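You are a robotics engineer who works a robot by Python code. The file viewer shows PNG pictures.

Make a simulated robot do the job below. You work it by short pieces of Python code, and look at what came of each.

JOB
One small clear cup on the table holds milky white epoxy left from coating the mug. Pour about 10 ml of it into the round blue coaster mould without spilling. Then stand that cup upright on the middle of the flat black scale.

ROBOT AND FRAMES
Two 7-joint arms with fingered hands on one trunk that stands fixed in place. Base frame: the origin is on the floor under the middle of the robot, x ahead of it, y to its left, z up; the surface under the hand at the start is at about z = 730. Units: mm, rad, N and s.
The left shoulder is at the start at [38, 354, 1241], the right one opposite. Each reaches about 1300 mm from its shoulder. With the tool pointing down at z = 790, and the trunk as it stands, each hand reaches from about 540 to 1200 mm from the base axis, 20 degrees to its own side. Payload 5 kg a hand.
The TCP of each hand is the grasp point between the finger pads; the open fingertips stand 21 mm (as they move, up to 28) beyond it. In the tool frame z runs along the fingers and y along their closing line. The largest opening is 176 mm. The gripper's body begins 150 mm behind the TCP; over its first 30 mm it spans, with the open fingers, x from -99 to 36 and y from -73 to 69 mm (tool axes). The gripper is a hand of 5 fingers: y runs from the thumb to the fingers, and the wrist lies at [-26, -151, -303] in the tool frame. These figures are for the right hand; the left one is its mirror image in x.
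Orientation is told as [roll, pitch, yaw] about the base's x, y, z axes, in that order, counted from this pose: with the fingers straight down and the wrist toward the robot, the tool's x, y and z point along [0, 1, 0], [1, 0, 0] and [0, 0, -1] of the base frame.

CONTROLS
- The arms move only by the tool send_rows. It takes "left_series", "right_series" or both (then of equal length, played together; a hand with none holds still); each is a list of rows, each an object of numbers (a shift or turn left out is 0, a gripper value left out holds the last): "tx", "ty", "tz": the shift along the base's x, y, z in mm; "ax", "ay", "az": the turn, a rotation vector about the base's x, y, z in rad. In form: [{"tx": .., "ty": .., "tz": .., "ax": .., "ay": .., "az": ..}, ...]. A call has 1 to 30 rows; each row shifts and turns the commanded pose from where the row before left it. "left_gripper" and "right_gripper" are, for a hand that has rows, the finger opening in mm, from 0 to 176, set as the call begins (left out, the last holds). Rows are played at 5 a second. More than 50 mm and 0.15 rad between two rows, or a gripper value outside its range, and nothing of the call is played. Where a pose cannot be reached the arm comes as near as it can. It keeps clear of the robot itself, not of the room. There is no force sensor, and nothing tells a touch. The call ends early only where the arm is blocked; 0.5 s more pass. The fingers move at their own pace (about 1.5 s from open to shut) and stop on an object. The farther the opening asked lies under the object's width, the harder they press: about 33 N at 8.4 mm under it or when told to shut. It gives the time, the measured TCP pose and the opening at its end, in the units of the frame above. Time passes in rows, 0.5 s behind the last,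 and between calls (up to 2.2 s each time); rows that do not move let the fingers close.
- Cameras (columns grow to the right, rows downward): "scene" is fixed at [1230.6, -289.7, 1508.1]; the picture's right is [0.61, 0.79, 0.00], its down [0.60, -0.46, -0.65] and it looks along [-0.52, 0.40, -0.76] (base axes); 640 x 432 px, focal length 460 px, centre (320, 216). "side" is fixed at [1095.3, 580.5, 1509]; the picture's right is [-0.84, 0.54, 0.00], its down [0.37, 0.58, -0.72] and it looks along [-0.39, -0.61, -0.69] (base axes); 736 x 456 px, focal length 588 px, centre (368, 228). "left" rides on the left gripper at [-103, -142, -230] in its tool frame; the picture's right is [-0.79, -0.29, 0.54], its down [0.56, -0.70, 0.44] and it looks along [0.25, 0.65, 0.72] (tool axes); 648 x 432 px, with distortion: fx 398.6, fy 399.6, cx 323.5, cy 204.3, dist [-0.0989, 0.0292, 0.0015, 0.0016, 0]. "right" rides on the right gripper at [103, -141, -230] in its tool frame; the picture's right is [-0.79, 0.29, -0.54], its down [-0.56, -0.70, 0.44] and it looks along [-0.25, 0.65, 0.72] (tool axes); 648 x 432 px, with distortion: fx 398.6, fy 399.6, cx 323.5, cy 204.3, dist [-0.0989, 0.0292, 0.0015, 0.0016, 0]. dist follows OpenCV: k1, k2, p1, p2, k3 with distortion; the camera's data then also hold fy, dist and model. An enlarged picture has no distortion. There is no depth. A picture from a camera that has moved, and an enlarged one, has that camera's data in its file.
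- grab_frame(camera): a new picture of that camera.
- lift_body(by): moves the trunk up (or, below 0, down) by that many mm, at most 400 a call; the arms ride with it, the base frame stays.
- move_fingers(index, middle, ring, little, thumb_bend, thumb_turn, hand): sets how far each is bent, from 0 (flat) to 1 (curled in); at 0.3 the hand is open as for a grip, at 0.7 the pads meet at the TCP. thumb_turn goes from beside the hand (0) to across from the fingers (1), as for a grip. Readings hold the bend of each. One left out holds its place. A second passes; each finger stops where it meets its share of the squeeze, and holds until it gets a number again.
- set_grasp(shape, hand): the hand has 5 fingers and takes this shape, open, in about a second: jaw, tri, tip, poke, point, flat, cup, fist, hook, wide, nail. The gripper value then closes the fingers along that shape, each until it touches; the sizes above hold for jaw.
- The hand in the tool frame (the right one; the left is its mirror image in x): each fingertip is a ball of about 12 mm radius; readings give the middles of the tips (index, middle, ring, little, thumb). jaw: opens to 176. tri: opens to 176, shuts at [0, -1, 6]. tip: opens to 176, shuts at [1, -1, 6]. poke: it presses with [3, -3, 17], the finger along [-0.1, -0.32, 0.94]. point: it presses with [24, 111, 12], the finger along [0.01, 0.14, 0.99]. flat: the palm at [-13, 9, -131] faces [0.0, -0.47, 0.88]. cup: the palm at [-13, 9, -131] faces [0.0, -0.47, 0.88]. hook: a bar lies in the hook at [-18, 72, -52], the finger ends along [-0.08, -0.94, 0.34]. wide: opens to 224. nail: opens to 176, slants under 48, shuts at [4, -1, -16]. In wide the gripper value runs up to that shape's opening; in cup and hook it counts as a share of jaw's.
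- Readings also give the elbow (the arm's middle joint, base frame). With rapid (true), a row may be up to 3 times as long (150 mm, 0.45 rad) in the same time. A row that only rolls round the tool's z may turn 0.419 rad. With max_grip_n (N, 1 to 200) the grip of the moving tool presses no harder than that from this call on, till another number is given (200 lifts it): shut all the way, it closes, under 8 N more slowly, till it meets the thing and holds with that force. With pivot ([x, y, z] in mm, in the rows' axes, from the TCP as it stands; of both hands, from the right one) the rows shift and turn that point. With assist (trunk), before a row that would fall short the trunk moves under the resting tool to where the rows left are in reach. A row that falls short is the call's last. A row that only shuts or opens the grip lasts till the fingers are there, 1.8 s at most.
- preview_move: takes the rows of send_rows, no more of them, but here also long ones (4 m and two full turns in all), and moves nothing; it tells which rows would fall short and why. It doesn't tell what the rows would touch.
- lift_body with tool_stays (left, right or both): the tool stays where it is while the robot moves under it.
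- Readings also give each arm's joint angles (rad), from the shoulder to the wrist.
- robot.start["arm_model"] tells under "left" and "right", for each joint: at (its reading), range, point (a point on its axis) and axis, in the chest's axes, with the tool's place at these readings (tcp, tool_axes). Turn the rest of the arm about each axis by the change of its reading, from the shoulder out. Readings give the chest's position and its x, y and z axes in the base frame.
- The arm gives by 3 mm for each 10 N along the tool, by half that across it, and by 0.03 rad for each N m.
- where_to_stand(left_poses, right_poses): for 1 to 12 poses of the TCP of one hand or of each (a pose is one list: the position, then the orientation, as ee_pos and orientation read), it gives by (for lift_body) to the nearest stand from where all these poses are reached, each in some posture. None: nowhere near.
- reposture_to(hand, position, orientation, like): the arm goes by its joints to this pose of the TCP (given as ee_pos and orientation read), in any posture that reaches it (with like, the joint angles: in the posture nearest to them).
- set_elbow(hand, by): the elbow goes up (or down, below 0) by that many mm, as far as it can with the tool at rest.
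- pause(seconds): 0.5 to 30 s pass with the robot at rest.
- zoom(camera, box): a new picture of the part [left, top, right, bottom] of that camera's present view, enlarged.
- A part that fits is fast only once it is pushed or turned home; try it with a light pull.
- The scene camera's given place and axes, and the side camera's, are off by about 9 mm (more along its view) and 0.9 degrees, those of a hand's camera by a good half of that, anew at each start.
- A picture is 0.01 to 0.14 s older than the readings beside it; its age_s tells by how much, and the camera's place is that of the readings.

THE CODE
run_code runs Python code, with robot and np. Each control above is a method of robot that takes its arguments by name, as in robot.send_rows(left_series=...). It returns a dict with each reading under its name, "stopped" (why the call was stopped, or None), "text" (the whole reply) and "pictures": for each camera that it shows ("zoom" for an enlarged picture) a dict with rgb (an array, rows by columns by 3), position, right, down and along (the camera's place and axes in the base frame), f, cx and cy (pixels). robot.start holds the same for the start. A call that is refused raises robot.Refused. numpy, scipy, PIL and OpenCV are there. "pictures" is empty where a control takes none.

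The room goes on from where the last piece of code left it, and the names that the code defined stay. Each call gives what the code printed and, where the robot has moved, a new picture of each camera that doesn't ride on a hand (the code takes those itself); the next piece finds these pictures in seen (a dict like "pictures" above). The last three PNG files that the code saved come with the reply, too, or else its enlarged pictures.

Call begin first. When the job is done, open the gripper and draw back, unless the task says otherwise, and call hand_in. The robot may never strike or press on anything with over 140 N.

Request:
begin()

```text
The code runs in /workdir/runs/start0.
time_s: 0.0
left_ee_pos: [755.5, 420.8, 1037.2]
left_orientation: [0.003, 0.002, 0.0]
left_finger_gap: 175.5
left_shape: jaw
left_bend: [0.3, 0.3, 0.3, 0.3, 0.3, 0.97]
left_fingertips: [[-10.5, 99.9, 5.7], [18.6, 100.6, 6.9], [48.2, 101.0, -0.1], [75.4, 97.6, -31.8], [0.5, -101.0, 4.5]]
left_joint angles: [0.88, 0.539, -0.185, 2.04, 0.621, -2.018, 0.426]
left_elbow: [373.4, 603.1, 970.3]
right_ee_pos: [852.5, -264.7, 1028.5]
right_orientation: [0.001, -0.001, 0.001]
right_finger_gap: 175.7
right_shape: jaw
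right_bend: [0.3, 0.3, 0.3, 0.3, 0.3, 0.97]
right_fingertips: [[10.1, 100.1, 6.0], [-19.4, 100.3, 7.2], [-47.9, 100.7, -0.7], [-75.1, 97.7, -32.1], [-0.4, -100.5, 4.1]]
right_joint angles: [1.045, 0.333, -0.452, 1.799, 0.457, -1.923, 0.532]
right_elbow: [451.2, -499.4, 1001.0]
trunk travel left (down, up): [-400.0, 401.0]
chest position: [35.3, -0.3, 1242.5]
chest axes: [[0.9964, -0.0002, -0.0846], [0.0002, 1.0, -0.0001], [0.0846, 0.0001, 0.9964]]
at 0 s; pictures: scene, side
```

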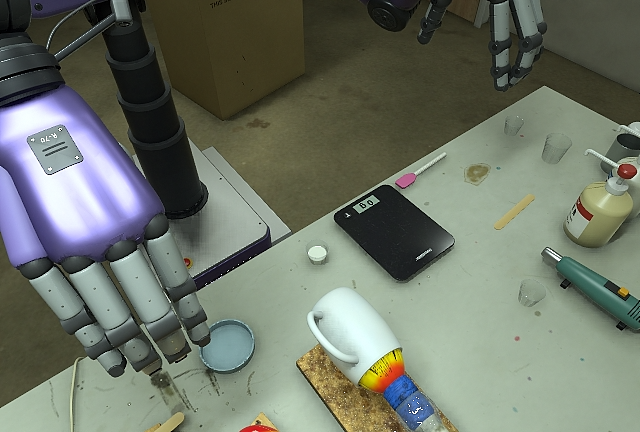

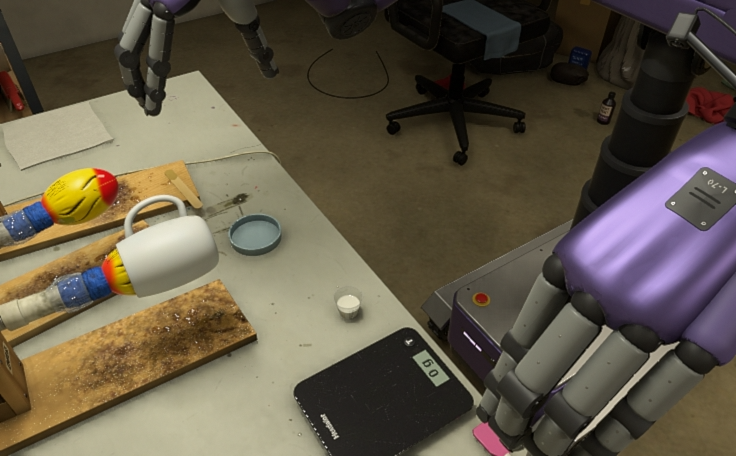

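```python
from PIL import Image
import json
def save(p,name):
    Image.fromarray(np.asarray(p['rgb']).astype('uint8')).save(name)
print({k:(v if k not in('pictures',) else None) for k,v in robot.start.items() if k!='text'})
S0=robot.start['pictures']
for k,v in S0.items(): print(k,{a:b for a,b in v.items() if a!='rgb'})
z1=robot.zoom(camera='scene',box=[280,225,360,279])['pictures']['zoom']; save(z1,'a.png')
z2=robot.zoom(camera='side',box=[295,270,405,338])['pictures']['zoom']; save(z2,'b.png')
print({a:b for a,b in z1.items() if a!='rgb'},z1['rgb'].shape)
l=robot.grab_frame(camera='left')['pictures']['left'];r=robot.grab_frame(camera='right')['pictures']['right']
Image.fromarray(np.vstack([l['rgb'],r['rgb']])).save('c.png')
print({a:b for a,b in r.items() if a!='rgb'})
```

```text
{'stopped': None, 'time_s': 0.0, 'left_ee_pos': [755.5, 420.8, 1037.2], 'left_orientation': [0.003, 0.002, 0.0], 'left_finger_gap': 175.5, 'left_shape': 'jaw', 'left_bend': [0.3, 0.3, 0.3, 0.3, 0.3, 0.97], 'left_fingertips': [[-10.5, 99.9, 5.7], [18.6, 100.6, 6.9], [48.2, 101.0, -0.1], [75.4, 97.6, -31.8], [0.5, -101.0, 4.5]], 'left_joint angles': [0.88, 0.539, -0.185, 2.04, 0.621, -2.018, 0.426], 'left_elbow': [373.4, 603.1, 970.3], 'right_ee_pos': [852.5, -264.7, 1028.5], 'right_orientation': [0.001, -0.001, 0.001], 'right_finger_gap': 175.7, 'right_shape': 'jaw', 'right_bend': [0.3, 0.3, 0.3, 0.3, 0.3, 0.97], 'right_fingertips': [[10.1, 100.1, 6.0], [-19.4, 100.3, 7.2], [-47.9, 100.7, -0.7], [-75.1, 97.7, -32.1], [-0.4, -100.5, 4.1]], 'right_joint angles': [1.045, 0.333, -0.452, 1.799, 0.457, -1.923, 0.532], 'right_elbow': [451.2, -499.4, 1001.0], 'trunk travel left (down, up)': [-400.0, 401.0], 'chest position': [35.3, -0.3, 1242.5], 'chest axes': [[0.9964, -0.0002, -0.0846], [0.0002, 1.0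, -0.0001], [0.0846, 0.0001, 0.9964]], 'pictures': None, 'arm_model': {'left': {'at': [0.87895, 0.53931, -0.18483, 2.04046, 0.62204, -2.01743, 0.42516], 'range': [[-1.15192, 2.96706], [-0.40143, 2.56563], [-2.56563, 2.56563], [0.03491, 2.51327], [-2.86234, 2.86234], [-2.00713, 2.00713], [-3.00197, 3.00197]], 'point': [[2.0, 268.3, -0.6], [2.0, 354.0, -0.6], [102.2, 431.0, -81.1], [361.1, 604.7, -243.1], [440.6, 563.8, -120.1], [538.4, 446.9, 153.6], [575.7, 447.0, 113.2]], 'axis': [[0.0, -1.0, -0.0001], [0.6268, -0.0001, 0.7792], [-0.6686, -0.5136, 0.5377], [0.2782, -0.8434, -0.4597], [-0.3124, 0.3732, -0.8736], [-0.3032, -0.9107, -0.2806], [-0.6771, -0.0014, 0.7359]], 'slides': [False, False, False, False, False, False, False], 'tcp': [718.1, 421.2, -132.9], 'tool_axes': [[-0.0004, 1.0, 0.0015], [0.9952, 0.0003, 0.0979], [0.0979, 0.0015, -0.9952]]}, 'right': {'at': [1.04545, 0.33249, -0.45221, 1.79996, 0.45675, -1.92265, 0.5318], 'range': [[-1.15192, 2.96706], [-0.40143, 2.56563], [-2.56563, 2.56563], [0.03491, 2.51327], [-2.86234, 2.86234], [-2.00713, 2.00713], [-3.00197, 3.00197]], 'point': [[2.0, -268.5, -0.6], [2.0, -354.2, -0.6], [125.5, -403.1, -69.8], [434.4, -502.0, -205.1], [522.0, -440.0, -97.5], [635.5, -290.7, 153.6], [672.7, -290.8, 113.1]], 'axis': [[0.0, -1.0, -0.0001], [-0.4889, 0.0001, -0.8724], [0.8246, -0.3264, -0.4621], [-0.0425, -0.8503, 0.5246], [0.3621, 0.4763, 0.8013], [0.3725, -0.8619, 0.3439], [0.6774, -0.0008, -0.7357]], 'slides': [False, False, False, False, False, False, False], 'tcp': [815.2, -264.7, -132.8], 'tool_axes': [[0.0006, 1.0, -0.0005], [0.9952, -0.0006, 0.0982], [0.0982, -0.0006, -0.9952]]}}}
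scene {'position': array([1230.6, -289.7, 1508.1]), 'right': array([0.6135, 0.7897, 0.    ]), 'down': array([ 0.5977, -0.4643, -0.6536]), 'along': array([-0.5161,  0.4009, -0.7569]), 'f': 459.8, 'cx': 320.0, 'cy': 216.0, 'age_s': 0.076}
right {'position': array([ 710.3, -160.4, 1258.3]), 'right': array([ 0.287 , -0.7905,  0.5412]), 'down': array([-0.7029, -0.5576, -0.4417]), 'along': array([ 0.6508, -0.2537, -0.7156]), 'f': 398.6, 'cx': 323.5, 'cy': 204.3, 'fy': 399.6, 'dist': array([-0.0989,  0.0292,  0.0015,  0.0016,  0.    ]), 'model': 'radial', 'age_s': 0.048}
left {'position': array([ 613.3,  317.5, 1267.8]), 'right': array([-0.2874, -0.7913, -0.5396]), 'down': array([-0.7032,  0.5569, -0.4421]), 'along': array([ 0.6503,  0.2523, -0.7165]), 'f': 398.6, 'cx': 323.5, 'cy': 204.3, 'fy': 399.6, 'dist': array([-0.0989,  0.0292,  0.0015,  0.0016,  0.    ]), 'model': 'radial', 'age_s': 0.016}
side {'position': array([1095.3,  580.5, 1509. ]), 'right': array([-0.844 ,  0.5363,  0.    ]), 'down': array([ 0.3695,  0.5816, -0.7247]), 'along': array([-0.3886, -0.6117, -0.6891]), 'f': 588.4, 'cx': 368.0, 'cy': 228.0, 'age_s': 0.061}
{'position': array([1230.6, -289.7, 1508.1]), 'right': array([0.6135, 0.7897, 0.    ]), 'down': array([ 0.5977, -0.4643, -0.6536]), 'along': array([-0.5161,  0.4009, -0.7569]), 'f': 3678.7, 'cx': 320.0, 'cy': -72.0, 'age_s': 0.076} (432, 640, 3)
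{'position': array([ 710.3, -160.4, 1258.3]), 'right': array([ 0.287 , -0.7905,  0.5412]), 'down': array([-0.7029, -0.5576, -0.4417]), 'along': array([ 0.6508, -0.2537, -0.7156]), 'f': 398.6, 'cx': 323.5, 'cy': 204.3, 'fy': 399.6, 'dist': array([-0.0989,  0.0292,  0.0015,  0.0016,  0.    ]), 'model': 'radial', 'age_s': 0.048}
at 0 s; pictures: a.png, b.png, c.png
```

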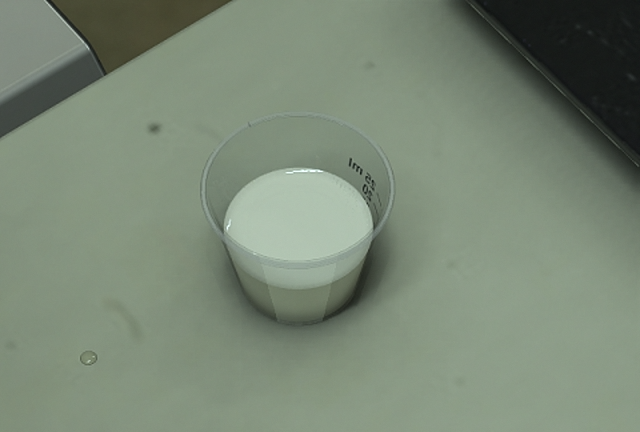

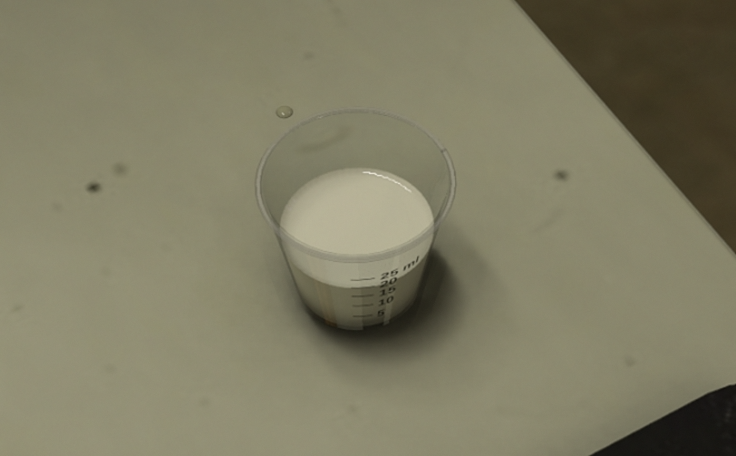

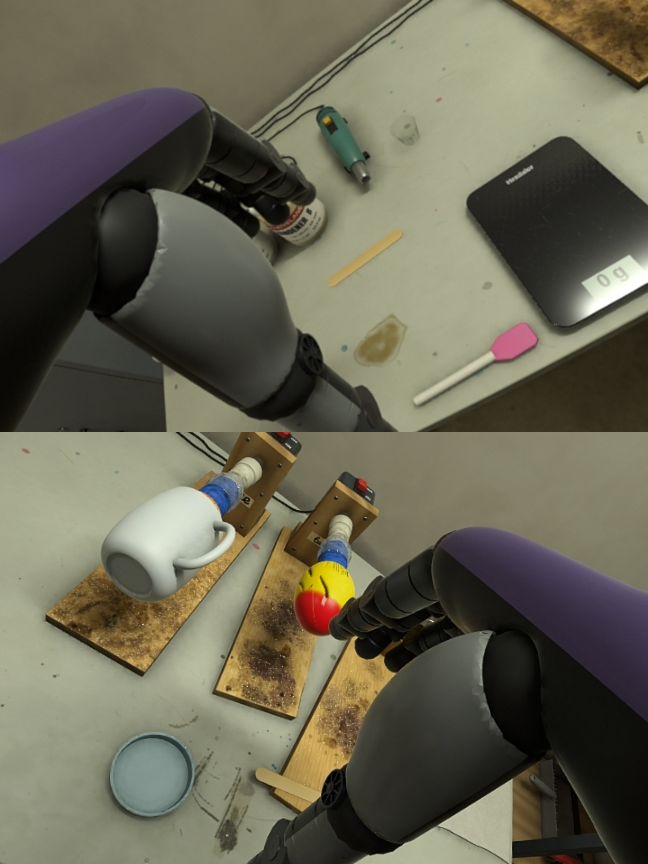

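```python
import cv2
from scipy.spatial.transform import Rotation as Rot
from scipy.optimize import least_squares
np.set_printoptions(precision=3,suppress=True,linewidth=160)
def ray(p,u,v):
    if p.get('dist') is not None:
        K=np.array([[p['f'],0,p['cx']],[0,p.get('fy',p['f']),p['cy']],[0,0,1]])
        x,y=cv2.undistortPoints(np.array([[[u,v]]],float),K,np.array(p['dist'],float))[0,0]
    else:
        x,y=(u-p['cx'])/p['f'],(v-p['cy'])/p['f']
    d=np.array(p['along'])+x*np.array(p['right'])+y*np.array(p['down'])
    return np.array(p['position'],float),d/np.linalg.norm(d)
def onz(p,u,v,z):
    o,d=ray(p,u,v);return o+d*(z-o[2])/d[2]
def proj(p,P):
    P=np.atleast_2d(P)-p['position']
    c=np.stack([P@p['right'],P@p['down'],P@p['along']],1)
    if p.get('dist') is not None:
        K=np.array([[p['f'],0,p['cx']],[0,p.get('fy',p['f']),p['cy']],[0,0,1]])
        return cv2.projectPoints(c,np.zeros(3),np.zeros(3),K,np.array(p['dist'],float))[0][:,0]
    return np.stack([p['cx']+p['f']*c[:,0]/c[:,2],p['cy']+p['f']*c[:,1]/c[:,2]],1)
def tri(*obs):
    A=np.zeros((3,3));b=np.zeros(3);R=[]
    for p,u,v in obs:
        o,d=ray(p,u,v);M=np.eye(3)-np.outer(d,d);A+=M;b+=M@o;R.append((o,M))
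    X=np.linalg.solve(A,b)
    return X,[round(float(np.linalg.norm(M@(X-o))),1) for o,M in R]
def zoom(c,box): return robot.zoom(camera=c,box=[int(round(b)) for b in box])['pictures']['zoom']
def grab(c): return robot.grab_frame(camera=c)['pictures'][c]
print('rim',tri((z1,298,190),(z2,356,185)))
print('liq',tri((z1,298,228),(z2,357,228)))
print('drop',tri((z1,88,357),(z2,284,112)))
print('spot',tri((z1,154,128),(z2,561,175)))
for z in (730,770):
  print(z,onz(z1,200,190,z),onz(z1,396,190,z),onz(z2,255,185,z),onz(z2,457,185,z))
m1=zoom('scene',[180,310,286,382]);m2=zoom('side',[195,195,318,271])
save(m1,'a.png');save(m2,'b.png')
s1=zoom('scene',[310,170,490,292]);s2=zoom('side',[270,315,498,456])
im=np.zeros((432+456,736,3),'uint8');im[:s1['rgb'].shape[0],:s1['rgb'].shape[1]]=s1['rgb'];im[432:432+s2['rgb'].shape[0],:s2['rgb'].shape[1]]=s2['rgb']
Image.fromarray(im).save('c.png')
print(s1['rgb'].shape,s2['rgb'].shape)
```

```text
rim (array([792.268,  44.336, 768.885]), [0.6, 0.6])
liq (array([792.303,  44.343, 752.673]), [0.8, 0.8])
drop (array([780.093, -13.232, 732.375]), [1.0, 1.0])
spot (array([731.212,  43.049, 732.455]), [0.9, 0.9])
730 [752.628  41.579 730.   ] [784.284  82.327 730.   ] [798.814   2.642 730.   ] [755.276  30.307 730.   ]
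770 [777.199  24.549 770.   ] [807.228  63.202 770.   ] [814.038  32.314 770.   ] [772.736  58.558 770.   ]
(432, 640, 3) (456, 736, 3)
at 0 s; pictures: a.png, b.png, c.png
```

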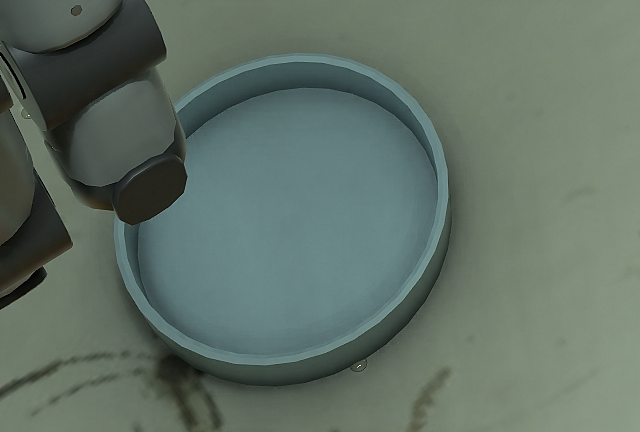

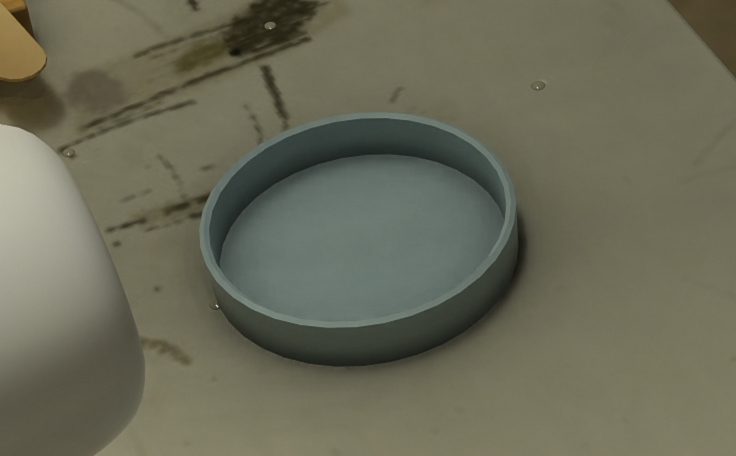

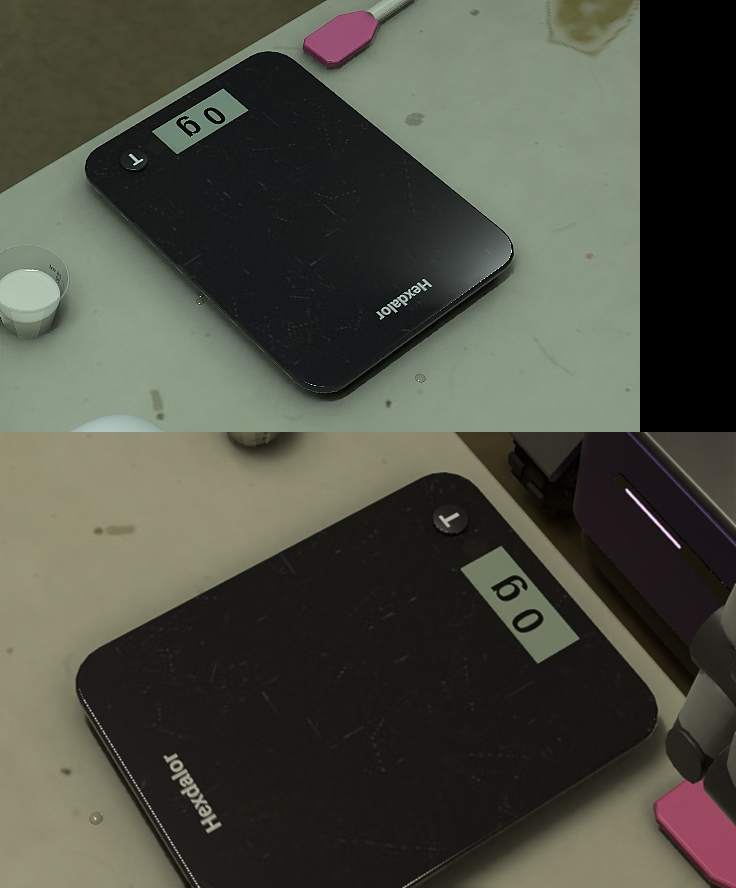

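```python
print('mould',tri((m1,281,209),(m2,358,219)))
for z in (748,752):
  print(z,onz(m1,281,209,z),onz(m2,358,219,z),np.linalg.norm(onz(m2,200,235,z)-onz(m2,517,203,z)))
print('T',tri((s1,134,160),(s2,450,520-432)))
print('disp',tri((s1,152,127),(s2,500,547-432)),tri((s1,247,111),(s2,538,663-432)))
print('drop',tri((s1,420,378),(s2,96,819-432)))
def up(p,box,k,name=None):
    im=Image.fromarray(p['rgb']).crop(box).resize(((box[2]-box[0])*k,(box[3]-box[1])*k),Image.BICUBIC)
    if name: im.save(name)
    return im
up(z2,(240,95,470,345),4,'a.png');up(z1,(185,100,415,340),4,'b.png')
g1=zoom('scene',[270,270,510,432]);g2=zoom('side',[0,140,320,338])
im=np.zeros((432+456,736,3),'uint8');im[:g1['rgb'].shape[0],:g1['rgb'].shape[1]]=g1['rgb'];im[432:432+g2['rgb'].shape[0],:g2['rgb'].shape[1]]=g2['rgb']
Image.fromarray(im).save('c.png')
```

```text
mould (array([ 848.684, -200.512,  748.145]), [0.7, 0.7])
748 [ 847.821 -200.559  748.   ] [ 849.371 -200.245  748.   ] 97.86360846449875
752 [ 849.835 -201.028  752.   ] [ 850.664 -196.141  752.   ] 97.34921367624918
T (array([750.944, 159.239, 752.12 ]), [0.9, 0.9])
disp (array([739.135, 184.753, 753.327]), [2.0, 2.0]) (array([761.882, 243.245, 750.187]), [0.6, 0.6])
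drop (array([962.094, 193.696, 732.365]), [0.8, 0.8])
at 0 s; pictures: a.png, b.png, c.png
```

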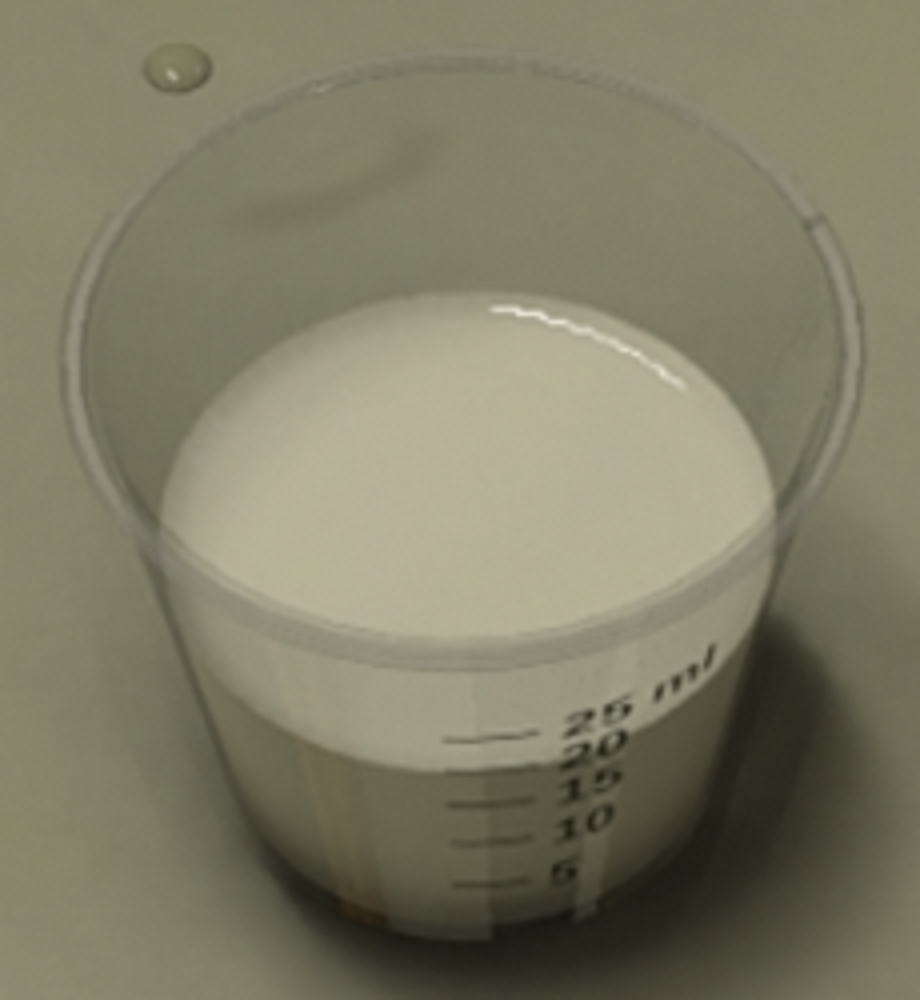

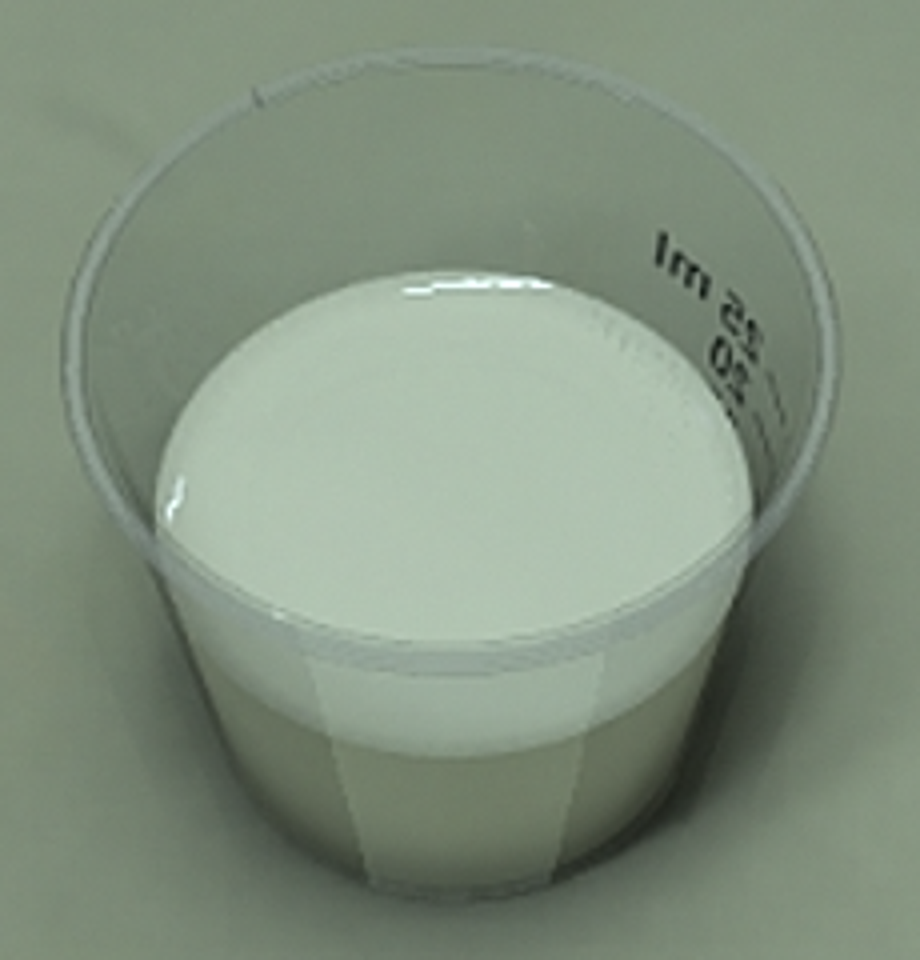

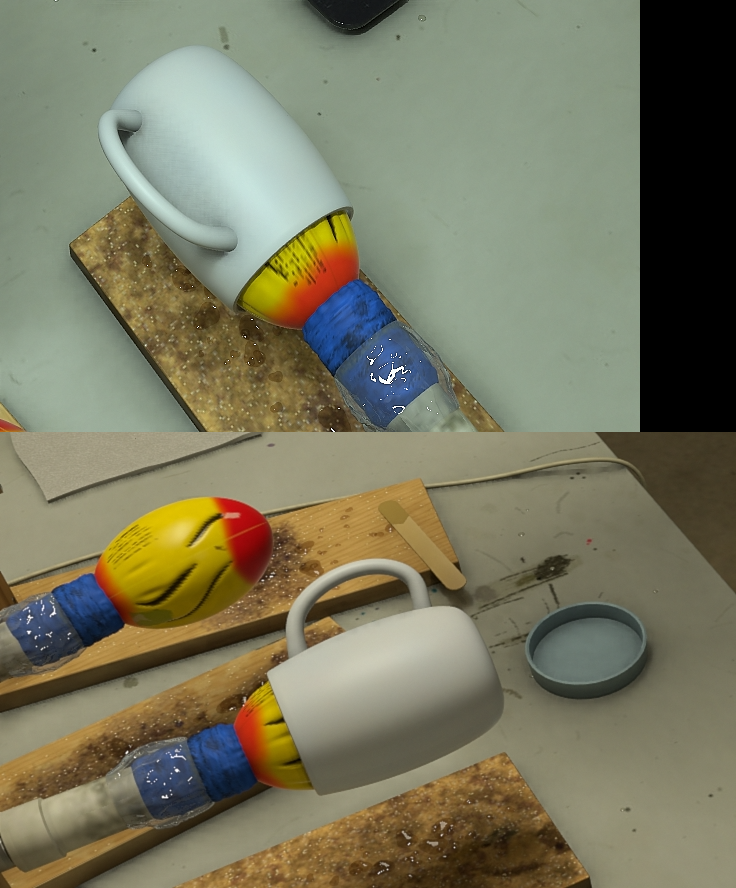

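```python
def circ(c,r,n=(0,0,1),N=720):
    n=np.array(n,float);n/=np.linalg.norm(n)
    a=np.cross(n,[0.3,0.9,0.1]);a/=np.linalg.norm(a);b=np.cross(n,a)
    t=np.linspace(0,2*np.pi,N,endpoint=False)
    return np.array(c)+r*(np.outer(np.cos(t),a)+np.outer(np.sin(t),b))
def ext(p,c,r):
    q=proj(p,circ(c,r));return np.array([q[:,0].min(),q[:,0].max(),q[:,1].min(),q[:,1].max()])
def A(l,r_,t,b): return np.array([240+l/4,240+r_/4,95+t/4,95+b/4])
def B(l,r_,t,b): return np.array([185+l/4,185+r_/4,100+t/4,100+b/4])
def fit(a,b):
    f=lambda x:np.r_[ext(z2,x[:3],x[3])-a,ext(z1,x[:3],x[3])-b]
    s=least_squares(f,[792,44,760,20]);return s.x,s.fun
print('rim outer',fit(A(62,863,48,664),B(62,840,46,670)))
print('rim inner',fit(A(82,843,70,640),B(82,820,66,643)))
print('liq',fit(A(162,776,291,772),B(156,753,270,757)))
# marks: intersect with cone
print('mug end',tri((g1,132,120),(g2,423,607-432)),'mug rim',tri((g1,232,240),(g2,297,655-432)))
print('board',onz(g1,69,243,748),onz(g2,505,753-432,748),onz(g2,590,880-432,748))
print('board2',onz(g2,333,617-432,748),'board3',onz(g2,462,562-432,748),onz(g2,421,478-432,748))
print('mugbottom',tri((r,129,572-432),(g2,480,657-432)))
print('ball',tri((r,316,625-432),(g2,268,528-432)))
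print('table edge',onz(S0['side'],200,70,731),onz(S0['side'],400,303,731),onz(S0['scene'],545,86,731),onz(S0['scene'],0,410,731))
print('right cam mould',onz(r,152,773-432,748))
```

```text
rim outer (array([792.268,  44.321, 769.797,  24.247]), array([ 1.801,  1.538, -2.235, -1.471,  1.837,  1.494,  1.958,  1.968]))
rim inner (array([792.256,  44.383, 769.96 ,  22.792]), array([ 2.957,  0.715, -3.543, -0.562,  2.823,  0.841,  0.942,  3.331]))
liq (array([792.335,  44.477, 753.069,  18.896]), array([ 1.472,  1.972, -1.976, -1.799,  1.727,  1.715,  2.415,  1.621]))
mug end (array([981.865, -97.046, 931.887]), [0.4, 0.4]) mug rim (array([1062.217,  -97.971,  930.192]), [0.4, 0.4])
board [ 946.795 -121.648  748.   ] [ 950.27  -123.561  748.   ] [945.285  16.66  748.   ]
board2 [1013.258 -340.762  748.   ] board3 [ 897.807 -350.325  748.   ] [ 886.442 -485.327  748.   ]
mugbottom (array([959.079, -68.558, 897.666]), [2.8, 2.8])
ball (array([1040.95 , -271.02 ,  902.886]), [0.7, 0.7])
table edge [ 706.944 -868.513  731.   ] [709.619  74.359 731.   ] [707.817 958.056 731.   ] [ 710.698 -549.013  731.   ]
right cam mould [ 837.13  -205.944  748.   ]
at 0 s; pictures: none, as the robot has not moved
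```

```python
def fit2(a,b):
    f=lambda x:np.r_[ext(z2,x[:3],x[3])-a-np.array([1.7,1.7,-1.9,-1.9]),ext(z1,x[:3],x[3])-b-np.array([1.7,1.7,1.95,1.95])]
    s=least_squares(f,[792,44,760,20]);return s.x,s.fun
z2c=dict(z2);z2c['cx']-=1.7;z2c['cy']+=1.9
z1c=dict(z1);z1c['cx']-=1.7;z1c['cy']-=1.95
C0=np.array([792.3,44.4])
def overlay(p,box,k,curves,name,cols=None):
    im=np.array(up(p,box,k))
    for i,c in enumerate(curves):
        q=(proj(p,c)-np.array(box[:2]))*k
        for u,v in q[::max(1,len(q)//120)]:
            cv2.circle(im,(int(round(u)),int(round(v))),1,(cols[i] if cols else (255,0,0)),-1)
    if name: Image.fromarray(im).save(name)
    return im
def sil(p,pts,box,rb,rt,zb=731.3,zt=770):
    out=[]
    for u,v in pts:
        o,d=ray(p,box[0]+u/4,box[1]+v/4)
        zs=np.linspace(zb,zt,400);P=o+np.outer((zs-o[2])/d[2],d)
        out.append(np.min(np.linalg.norm(P[:,:2]-C0,axis=1)-(rb+(rt-rb)*(zs-zb)/(zt-zb))))
    return np.array(out)
pa=[(140,555),(190,690),(240,815),(790,535),(750,665),(705,810),(465,940),(330,905)]
pb=[(150,555),(200,690),(238,780),(755,555),(718,660),(675,780),(460,901)]
for zb in (730,731,732):
    s=least_squares(lambda x:np.r_[sil(z2c,pa,(240,95),*x,zb=zb),sil(z1c,pb,(185,100),*x,zb=zb)],[15,23]);print(zb,s.x,s.fun)
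rb,rt=s.x
for ml,v in ((25,737),(20,768),(15,803),(10,842),(5,885)):
    o,d=ray(z2c,240+490/4,95+v/4)
    zs=np.linspace(775,725,2000);P=o+np.outer((zs-o[2])/d[2],d)
    e=np.linalg.norm(P[:,:2]-C0,axis=1)-(rb+(rt-rb)*(zs-732)/38)
    i=np.argmax(e<0);print(ml,zs[i],np.linalg.norm(P[i,:2]-C0))
overlay(z2c,(240,95,470,345),4,[circ([*C0,770],24.2),circ([*C0,753.07],18.9),circ([*C0,732],rb)],'a.png');
```

```text
730 [14.574 23.034] [ 0.267  0.597  0.692 -0.234 -0.067  0.101 -0.699 -0.284 -0.189  0.167  0.126 -0.269  0.018  0.31  -0.536]
731 [14.977 22.876] [ 0.327  0.529  0.504 -0.182 -0.135 -0.06  -0.333 -0.106 -0.145  0.067 -0.061 -0.23  -0.054  0.129 -0.25 ]
732 [15.384 22.71 ] [ 0.382  0.447  0.31  -0.135 -0.218 -0.188  0.03   0.086 -0.107 -0.05  -0.225 -0.198 -0.141 -0.027  0.033]
25 758.1665832916458 20.42165530465735
20 754.239619809905 19.67108161436749
15 749.7373686843422 18.789138875740502
10 744.7098549274638 17.822664100608943
5 739.1070535267634 16.740714705108477
at 0 s; pictures: a.png
```

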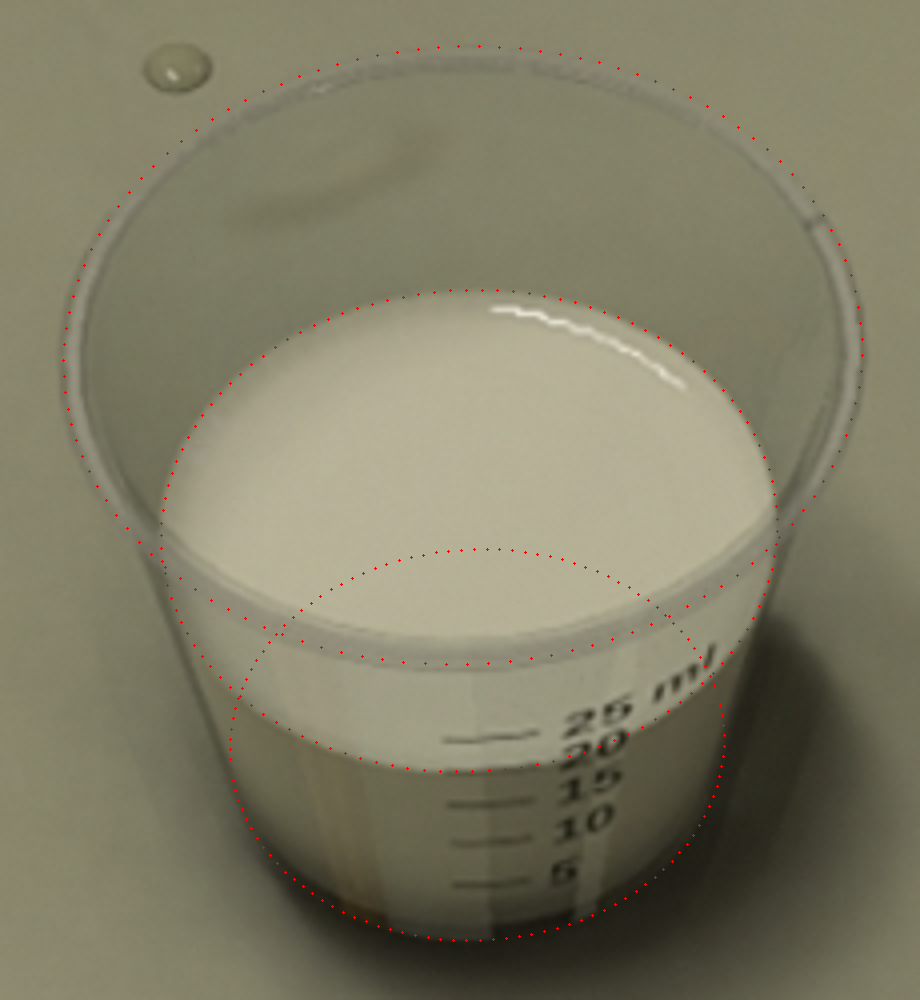

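```python
RB,RT,HH=15.05,22.4,37.7
_h=(np.arange(150)+.5)/150*HH;_r=RB+(RT-RB)*_h/HH
def vol_plane(th,d):
    # volume with h*cos - x*sin < d
    if abs(th)<1e-6: th=1e-6
    x0=np.clip((_h*np.cos(th)-d)/np.sin(th)/_r,-1,1)
    return np.sum(_r**2*(np.arccos(x0)-x0*np.sqrt(1-x0**2)))*HH/150/1000
def vkeep(deg):
    th=np.radians(deg);return vol_plane(th,HH*np.cos(th)-RT*np.sin(th))
for a in range(30,84,3): print(a,round(vkeep(a),1),end=' | ')
print('\nV0',vol_plane(0,753.07-732.6))
Z={'tx':0}
def show(o,h='right'):
    print(o['stopped'],o['time_s'],o[h+'_ee_pos'],o[h+'_orientation'],'gap',o[h+'_finger_gap'],o[h+'_bend'],o[h+'_fingertips'])
ims=[]
for sh in ('tri','tip'):
    o=robot.set_grasp(shape=sh,hand='right');show(o)
    for g in (70,42):
        o=robot.send_rows(right_series=[Z]*5,right_gripper=g);show(o)
    a=zoom('side',[60,0,380,198]);b=grab('right');c=zoom('scene',[0,150,400,420])
    im=np.zeros((456+432,736+648,3),'uint8');im[:a['rgb'].shape[0],:a['rgb'].shape[1]]=a['rgb'];im[456:,:648]=b['rgb'];im[:432,736:736+640]=c['rgb']
    Image.fromarray(im).save(sh+'.png')
```

```text
30 24.7 | 33 22.9 | 36 21.0 | 39 19.1 | 42 17.1 | 45 15.1 | 48 13.0 | 51 10.9 | 54 9.1 | 57 7.4 | 60 5.8 | 63 4.4 | 66 3.2 | 69 2.1 | 72 1.2 | 75 0.5 | 78 0.1 | 81 0.0 | 
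V0 18.642484094016435
None 0.9 [852.1, -264.8, 1028.7] [0.0, 0.003, -0.003] gap 174.4 [0.31, 0.3, 0.92, 0.93, 0.31, 0.97] [[14.8, 99.4, 5.8], [-15.0, 99.6, 7.2], [-44.1, -14.4, -88.7], [-64.2, -16.1, -98.7], [-0.4, -100.5, 4.1]]
None 4.4 [851.1, -264.8, 1028.9] [0.0, 0.003, -0.001] gap 68.7 [0.54, 0.54, 0.95, 0.96, 0.54, 1.0] [[15.8, 46.9, 7.0], [-15.7, 47.2, 6.7], [-43.2, -12.4, -96.7], [-63.6, -15.0, -108.5], [0.0, -48.4, 5.1]]
None 6.3 [851.1, -265.0, 1029.4] [-0.002, 0.001, 0.001] gap 41.3 [0.6, 0.6, 0.95, 0.96, 0.6, 1.0] [[15.6, 33.7, 7.4], [-14.7, 33.6, 6.9], [-43.2, -12.1, -96.8], [-64.4, -13.7, -107.9], [-0.4, -36.0, 5.0]]
None 7.2 [851.0, -266.3, 1029.2] [-0.002, 0.001, -0.001] gap 171.1 [0.31, 0.92, 0.95, 0.96, 0.3, 0.97] [[-0.5, 98.0, 6.9], [-15.0, -5.9, -78.9], [-43.2, -12.1, -96.8], [-64.4, -13.7, -107.9], [0.3, -100.3, 4.1]]
None 10.1 [851.1, -266.3, 1029.0] [-0.002, 0.001, 0.001] gap 65.2 [0.54, 0.93, 0.95, 0.96, 0.55, 1.0] [[-0.2, 47.0, 6.7], [-15.2, -6.3, -82.4], [-43.2, -12.1, -96.8], [-64.4, -13.7, -107.9], [-0.2, -48.8, 5.3]]
None 11.7 [851.1, -266.3, 1029.0] [-0.002, 0.001, 0.001] gap 42.9 [0.6, 0.93, 0.95, 0.96, 0.6, 1.0] [[0.1, 32.6, 6.9], [-14.6, -7.1, -83.3], [-44.6, -12.0, -96.3], [-64.4, -13.7, -107.9], [0.6, -33.7, 4.8]]
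at 12 s; pictures: scene, side, tri.png, tip.png
```

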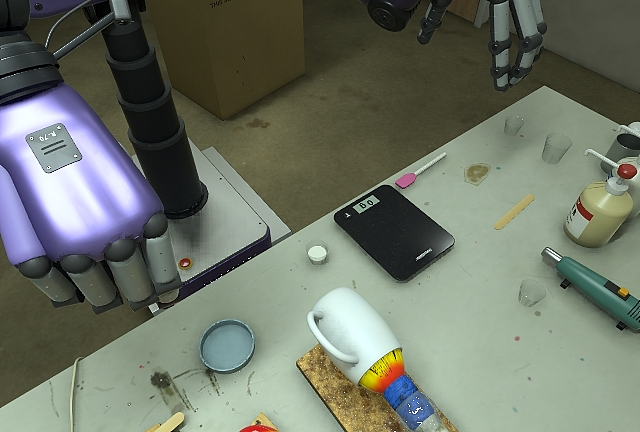

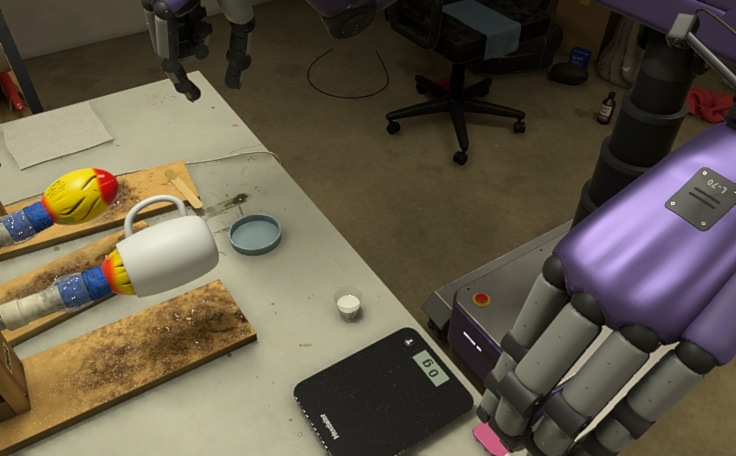

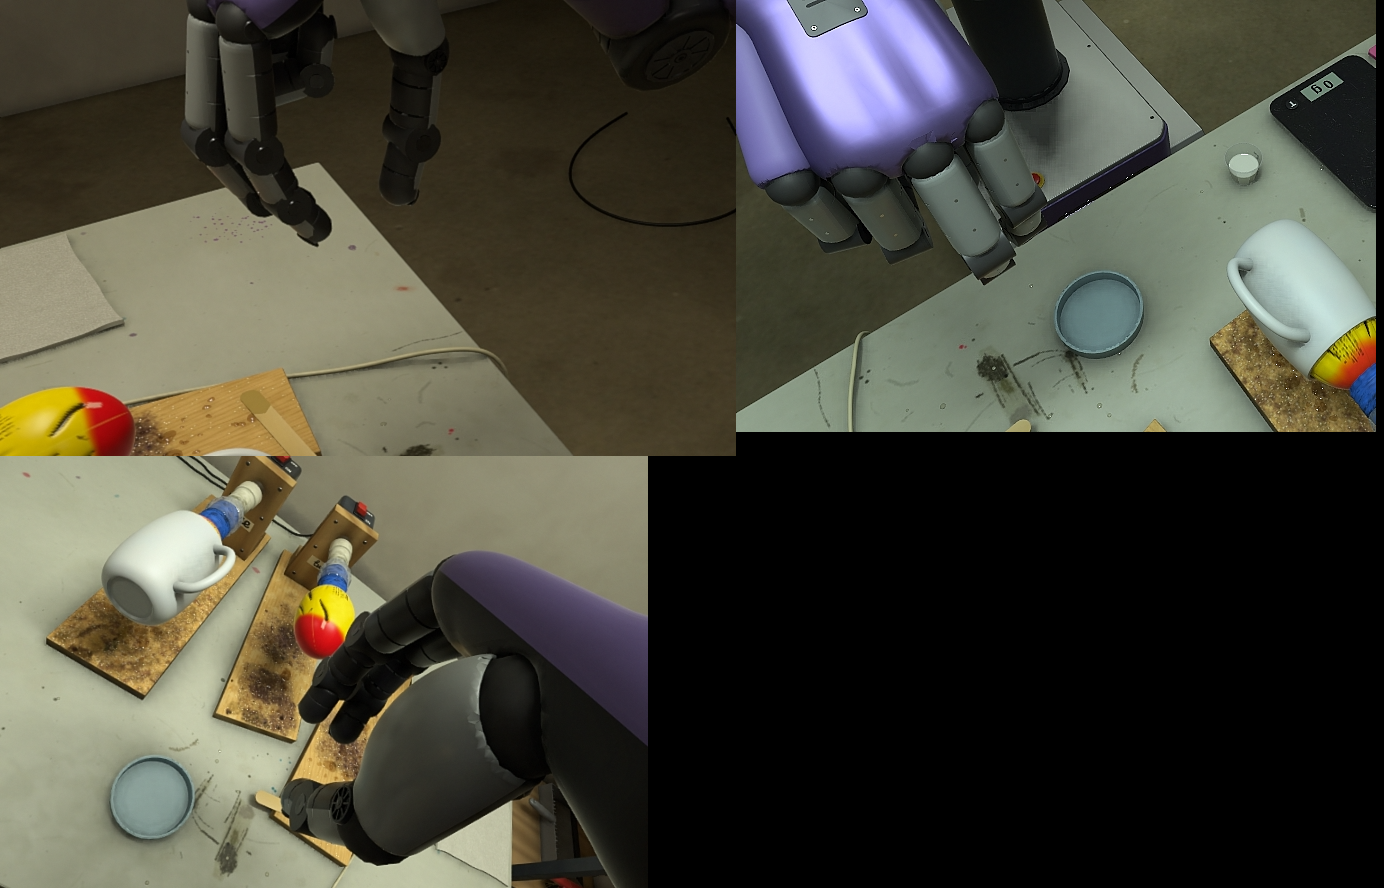

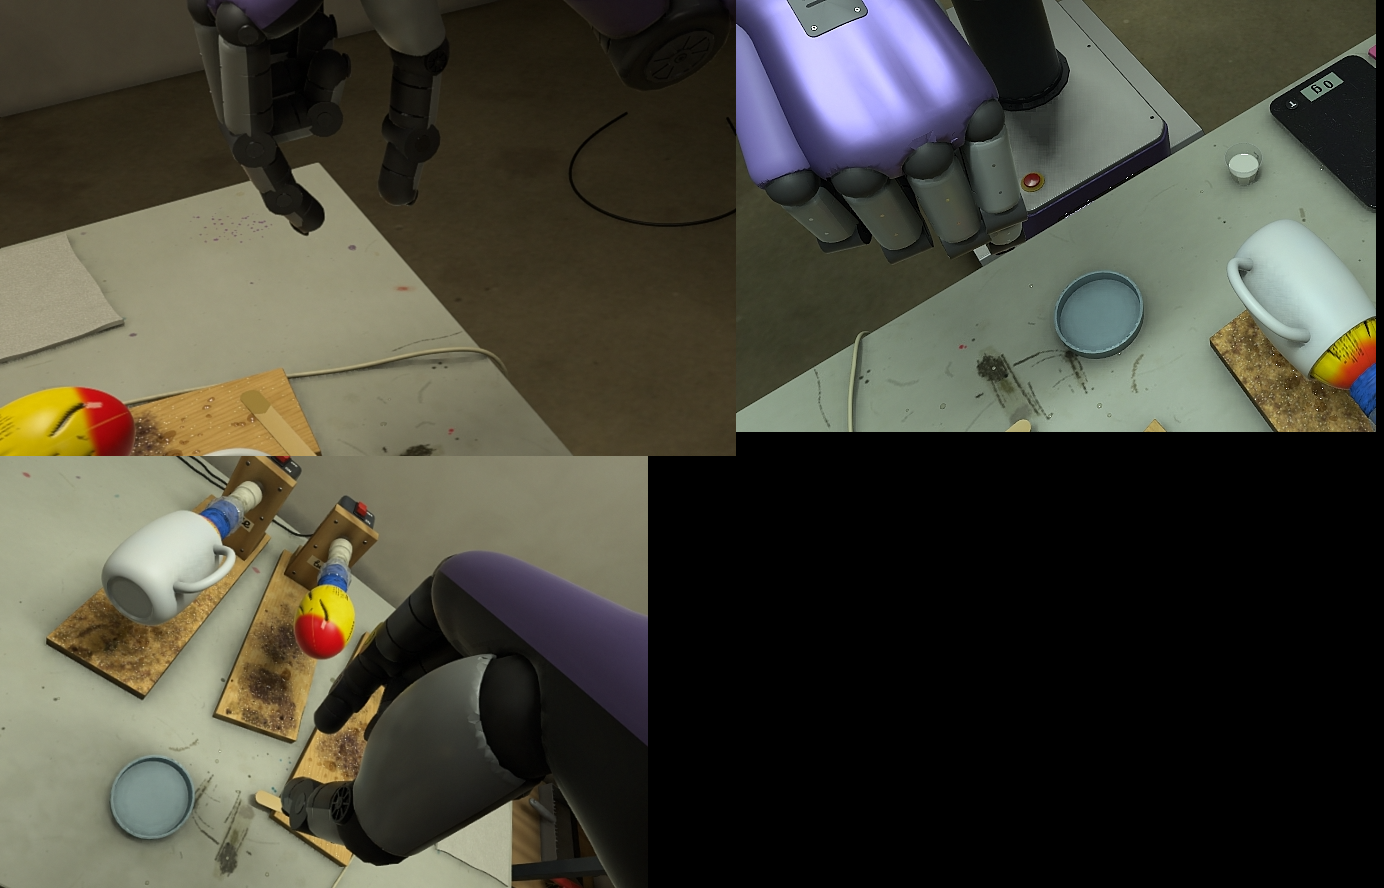

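```python
R0=np.array([[0,1,0],[1,0,0],[0,0,-1.]]).T
def Rof(rpy): return Rot.from_euler('xyz',rpy).as_matrix()@R0
def rpyof(R): return Rot.from_matrix(R@R0.T).as_euler('xyz')
def pose(o,h='right'): return np.array(o[h+'_ee_pos'],float),Rof(o[h+'_orientation'])
def Ryt(yaw,tilt=0):
    # tilt>0: cup top leans to tool +x (index side of right hand)
    R=Rof([0,0,np.radians(yaw)])
    ax=np.cross([0,0,1],R[:,0])
    return Rot.from_rotvec(ax*np.radians(tilt)).as_matrix()@R
def mkrow(dp,rv): return dict(zip(['tx','ty','tz','ax','ay','az'],map(float,np.r_[dp,rv])))
def rows_between(p0,Ra,p1,Rb,step=25,astep=0.1,smooth=False):
    rv=Rot.from_matrix(Rb@Ra.T).as_rotvec();dp=np.array(p1)-p0
    n=max(1,int(np.ceil(max(np.linalg.norm(dp)/step,np.linalg.norm(rv)/astep)*(1.5 if smooth else 1))))
    s=np.linspace(0,1,n+1)
    if smooth: s=3*s**2-2*s**3
    return [mkrow(dp*d,rv*d) for d in np.diff(s)]
o=robot.set_grasp(shape='tri',hand='right');show(o)
last=o
def prev(wps,h='right'):
    p,R=pose(last,h);rows=[]
    for q,Q in wps:
        rows.append(mkrow(np.array(q)-p,Rot.from_matrix(Q@R.T).as_rotvec()));p,R=np.array(q,float),Q
    print(robot.preview_move(**{h+'_series':rows})['text'])
for yaw in (90,70):
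    prev([([780,-100,1000],Ryt(yaw)),([792,44,850],Ryt(yaw)),([792,44,762],Ryt(yaw)),([792,44,810],Ryt(yaw)),([790,-200,810],Ryt(yaw)),([850,-200,800],Ryt(yaw,30)),([850,-200,785],Ryt(yaw,68)),([850,-200,800],Ryt(yaw,30)),([790,-200,810],Ryt(yaw)),([792,44,820],Ryt(yaw)),([840,205,820],Ryt(yaw)),([840,205,783],Ryt(yaw))])
```

```text
None 12.6 [851.1, -266.2, 1029.0] [0.0, 0.001, 0.001] gap 165.7 [0.31, 0.35, 0.95, 0.96, 0.23, 0.97] [[15.2, 97.8, 6.9], [-16.1, 89.2, 6.9], [-44.6, -12.0, -96.3], [-64.4, -13.7, -107.9], [0.1, -101.5, 3.2]]
every row is in reach
right fingertips at the last pose, as now bent (base frame): [[824.0, 303.0, 776.0], [854.0, 303.0, 776.0], [883.0, 194.0, 880.0], [903.0, 192.0, 891.0], [839.0, 105.0, 779.0]]
every row is in reach
right fingertips at the last pose, as now bent (base frame): [[858.0, 303.0, 776.0], [887.0, 292.0, 776.0], [876.0, 180.0, 880.0], [894.0, 171.0, 891.0], [804.0, 111.0, 779.0]]
at 13 s; pictures: scene, side
```

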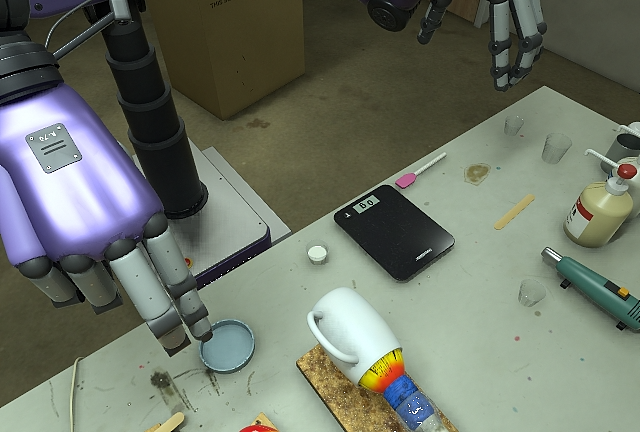

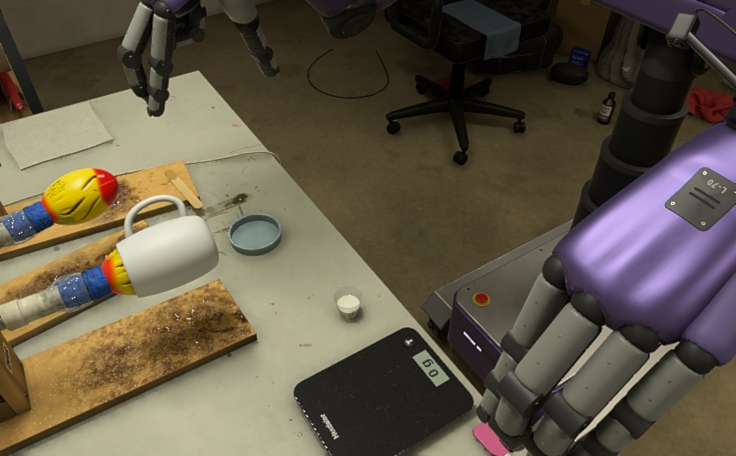

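```python
CMD={'right':pose(last,'right'),'left':pose(last,'left')}
def play(rows,h='right',**kw):
    global last
    for i in range(0,len(rows),30):
        last=robot.send_rows(**{h+'_series':rows[i:i+30]},**kw)
        if last['stopped']: print('STOPPED',last['text']);raise RuntimeError('stopped')
    return last
def go(p,R,h='right',step=30,astep=0.1,smooth=True,hold=1,quiet=False,**kw):
    p0,Ra=CMD[h]
    o=play(rows_between(p0,Ra,p,R,step,astep,smooth)+[Z]*hold,h,**kw)
    CMD[h]=(np.array(p,float),R)
    pm,Rm=pose(o,h)
    if not quiet: print('t',o['time_s'],'pos',pm,'err',pm-p,'rot err deg',np.degrees(Rot.from_matrix(Rm@R.T).as_rotvec()),'gap',o[h+'_finger_gap'])
    return o
V=[]
def view(name=None,h='right'):
    p=grab(h);V.append((p,pose(last,h)))
    if name: save(p,name)
    return p
go([770,-200,1000],Ryt(0),right_gripper=80)
go([770,-110,880],Ryt(0),hold=3);view('a.png')
go([770,-40,880],Ryt(45),hold=3);view('b.png')
go([790,44,880],Ryt(85),hold=3);view('c.png')
print(last['right_joint angles'],last['right_elbow'])
```

```text
t 14.5 pos [ 769.3 -198.9  999.8] err [-0.7  1.1 -0.2] rot err deg [ 0.     0.057 -0.057] gap 79.0
t 16.8 pos [ 768.  -109.   880.3] err [-2.   1.   0.3] rot err deg [-0.115  0.057  0.057] gap 80.1
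t 19.9 pos [768.3 -38.1 880.3] err [-1.7  1.9  0.3] rot err deg [-0.081 -0.081 -0.137] gap 80.1
t 22.8 pos [788.3  45.8 880.5] err [-1.7  1.8  0.5] rot err deg [ 0.228 -0.02  -0.088] gap 80.1
[1.087, 0.129, -0.749, 1.381, 1.171, -1.518, -0.593] [477.2, -396.7, 1002.9]
at 23 s; pictures: scene, side, a.png, b.png, c.png
```

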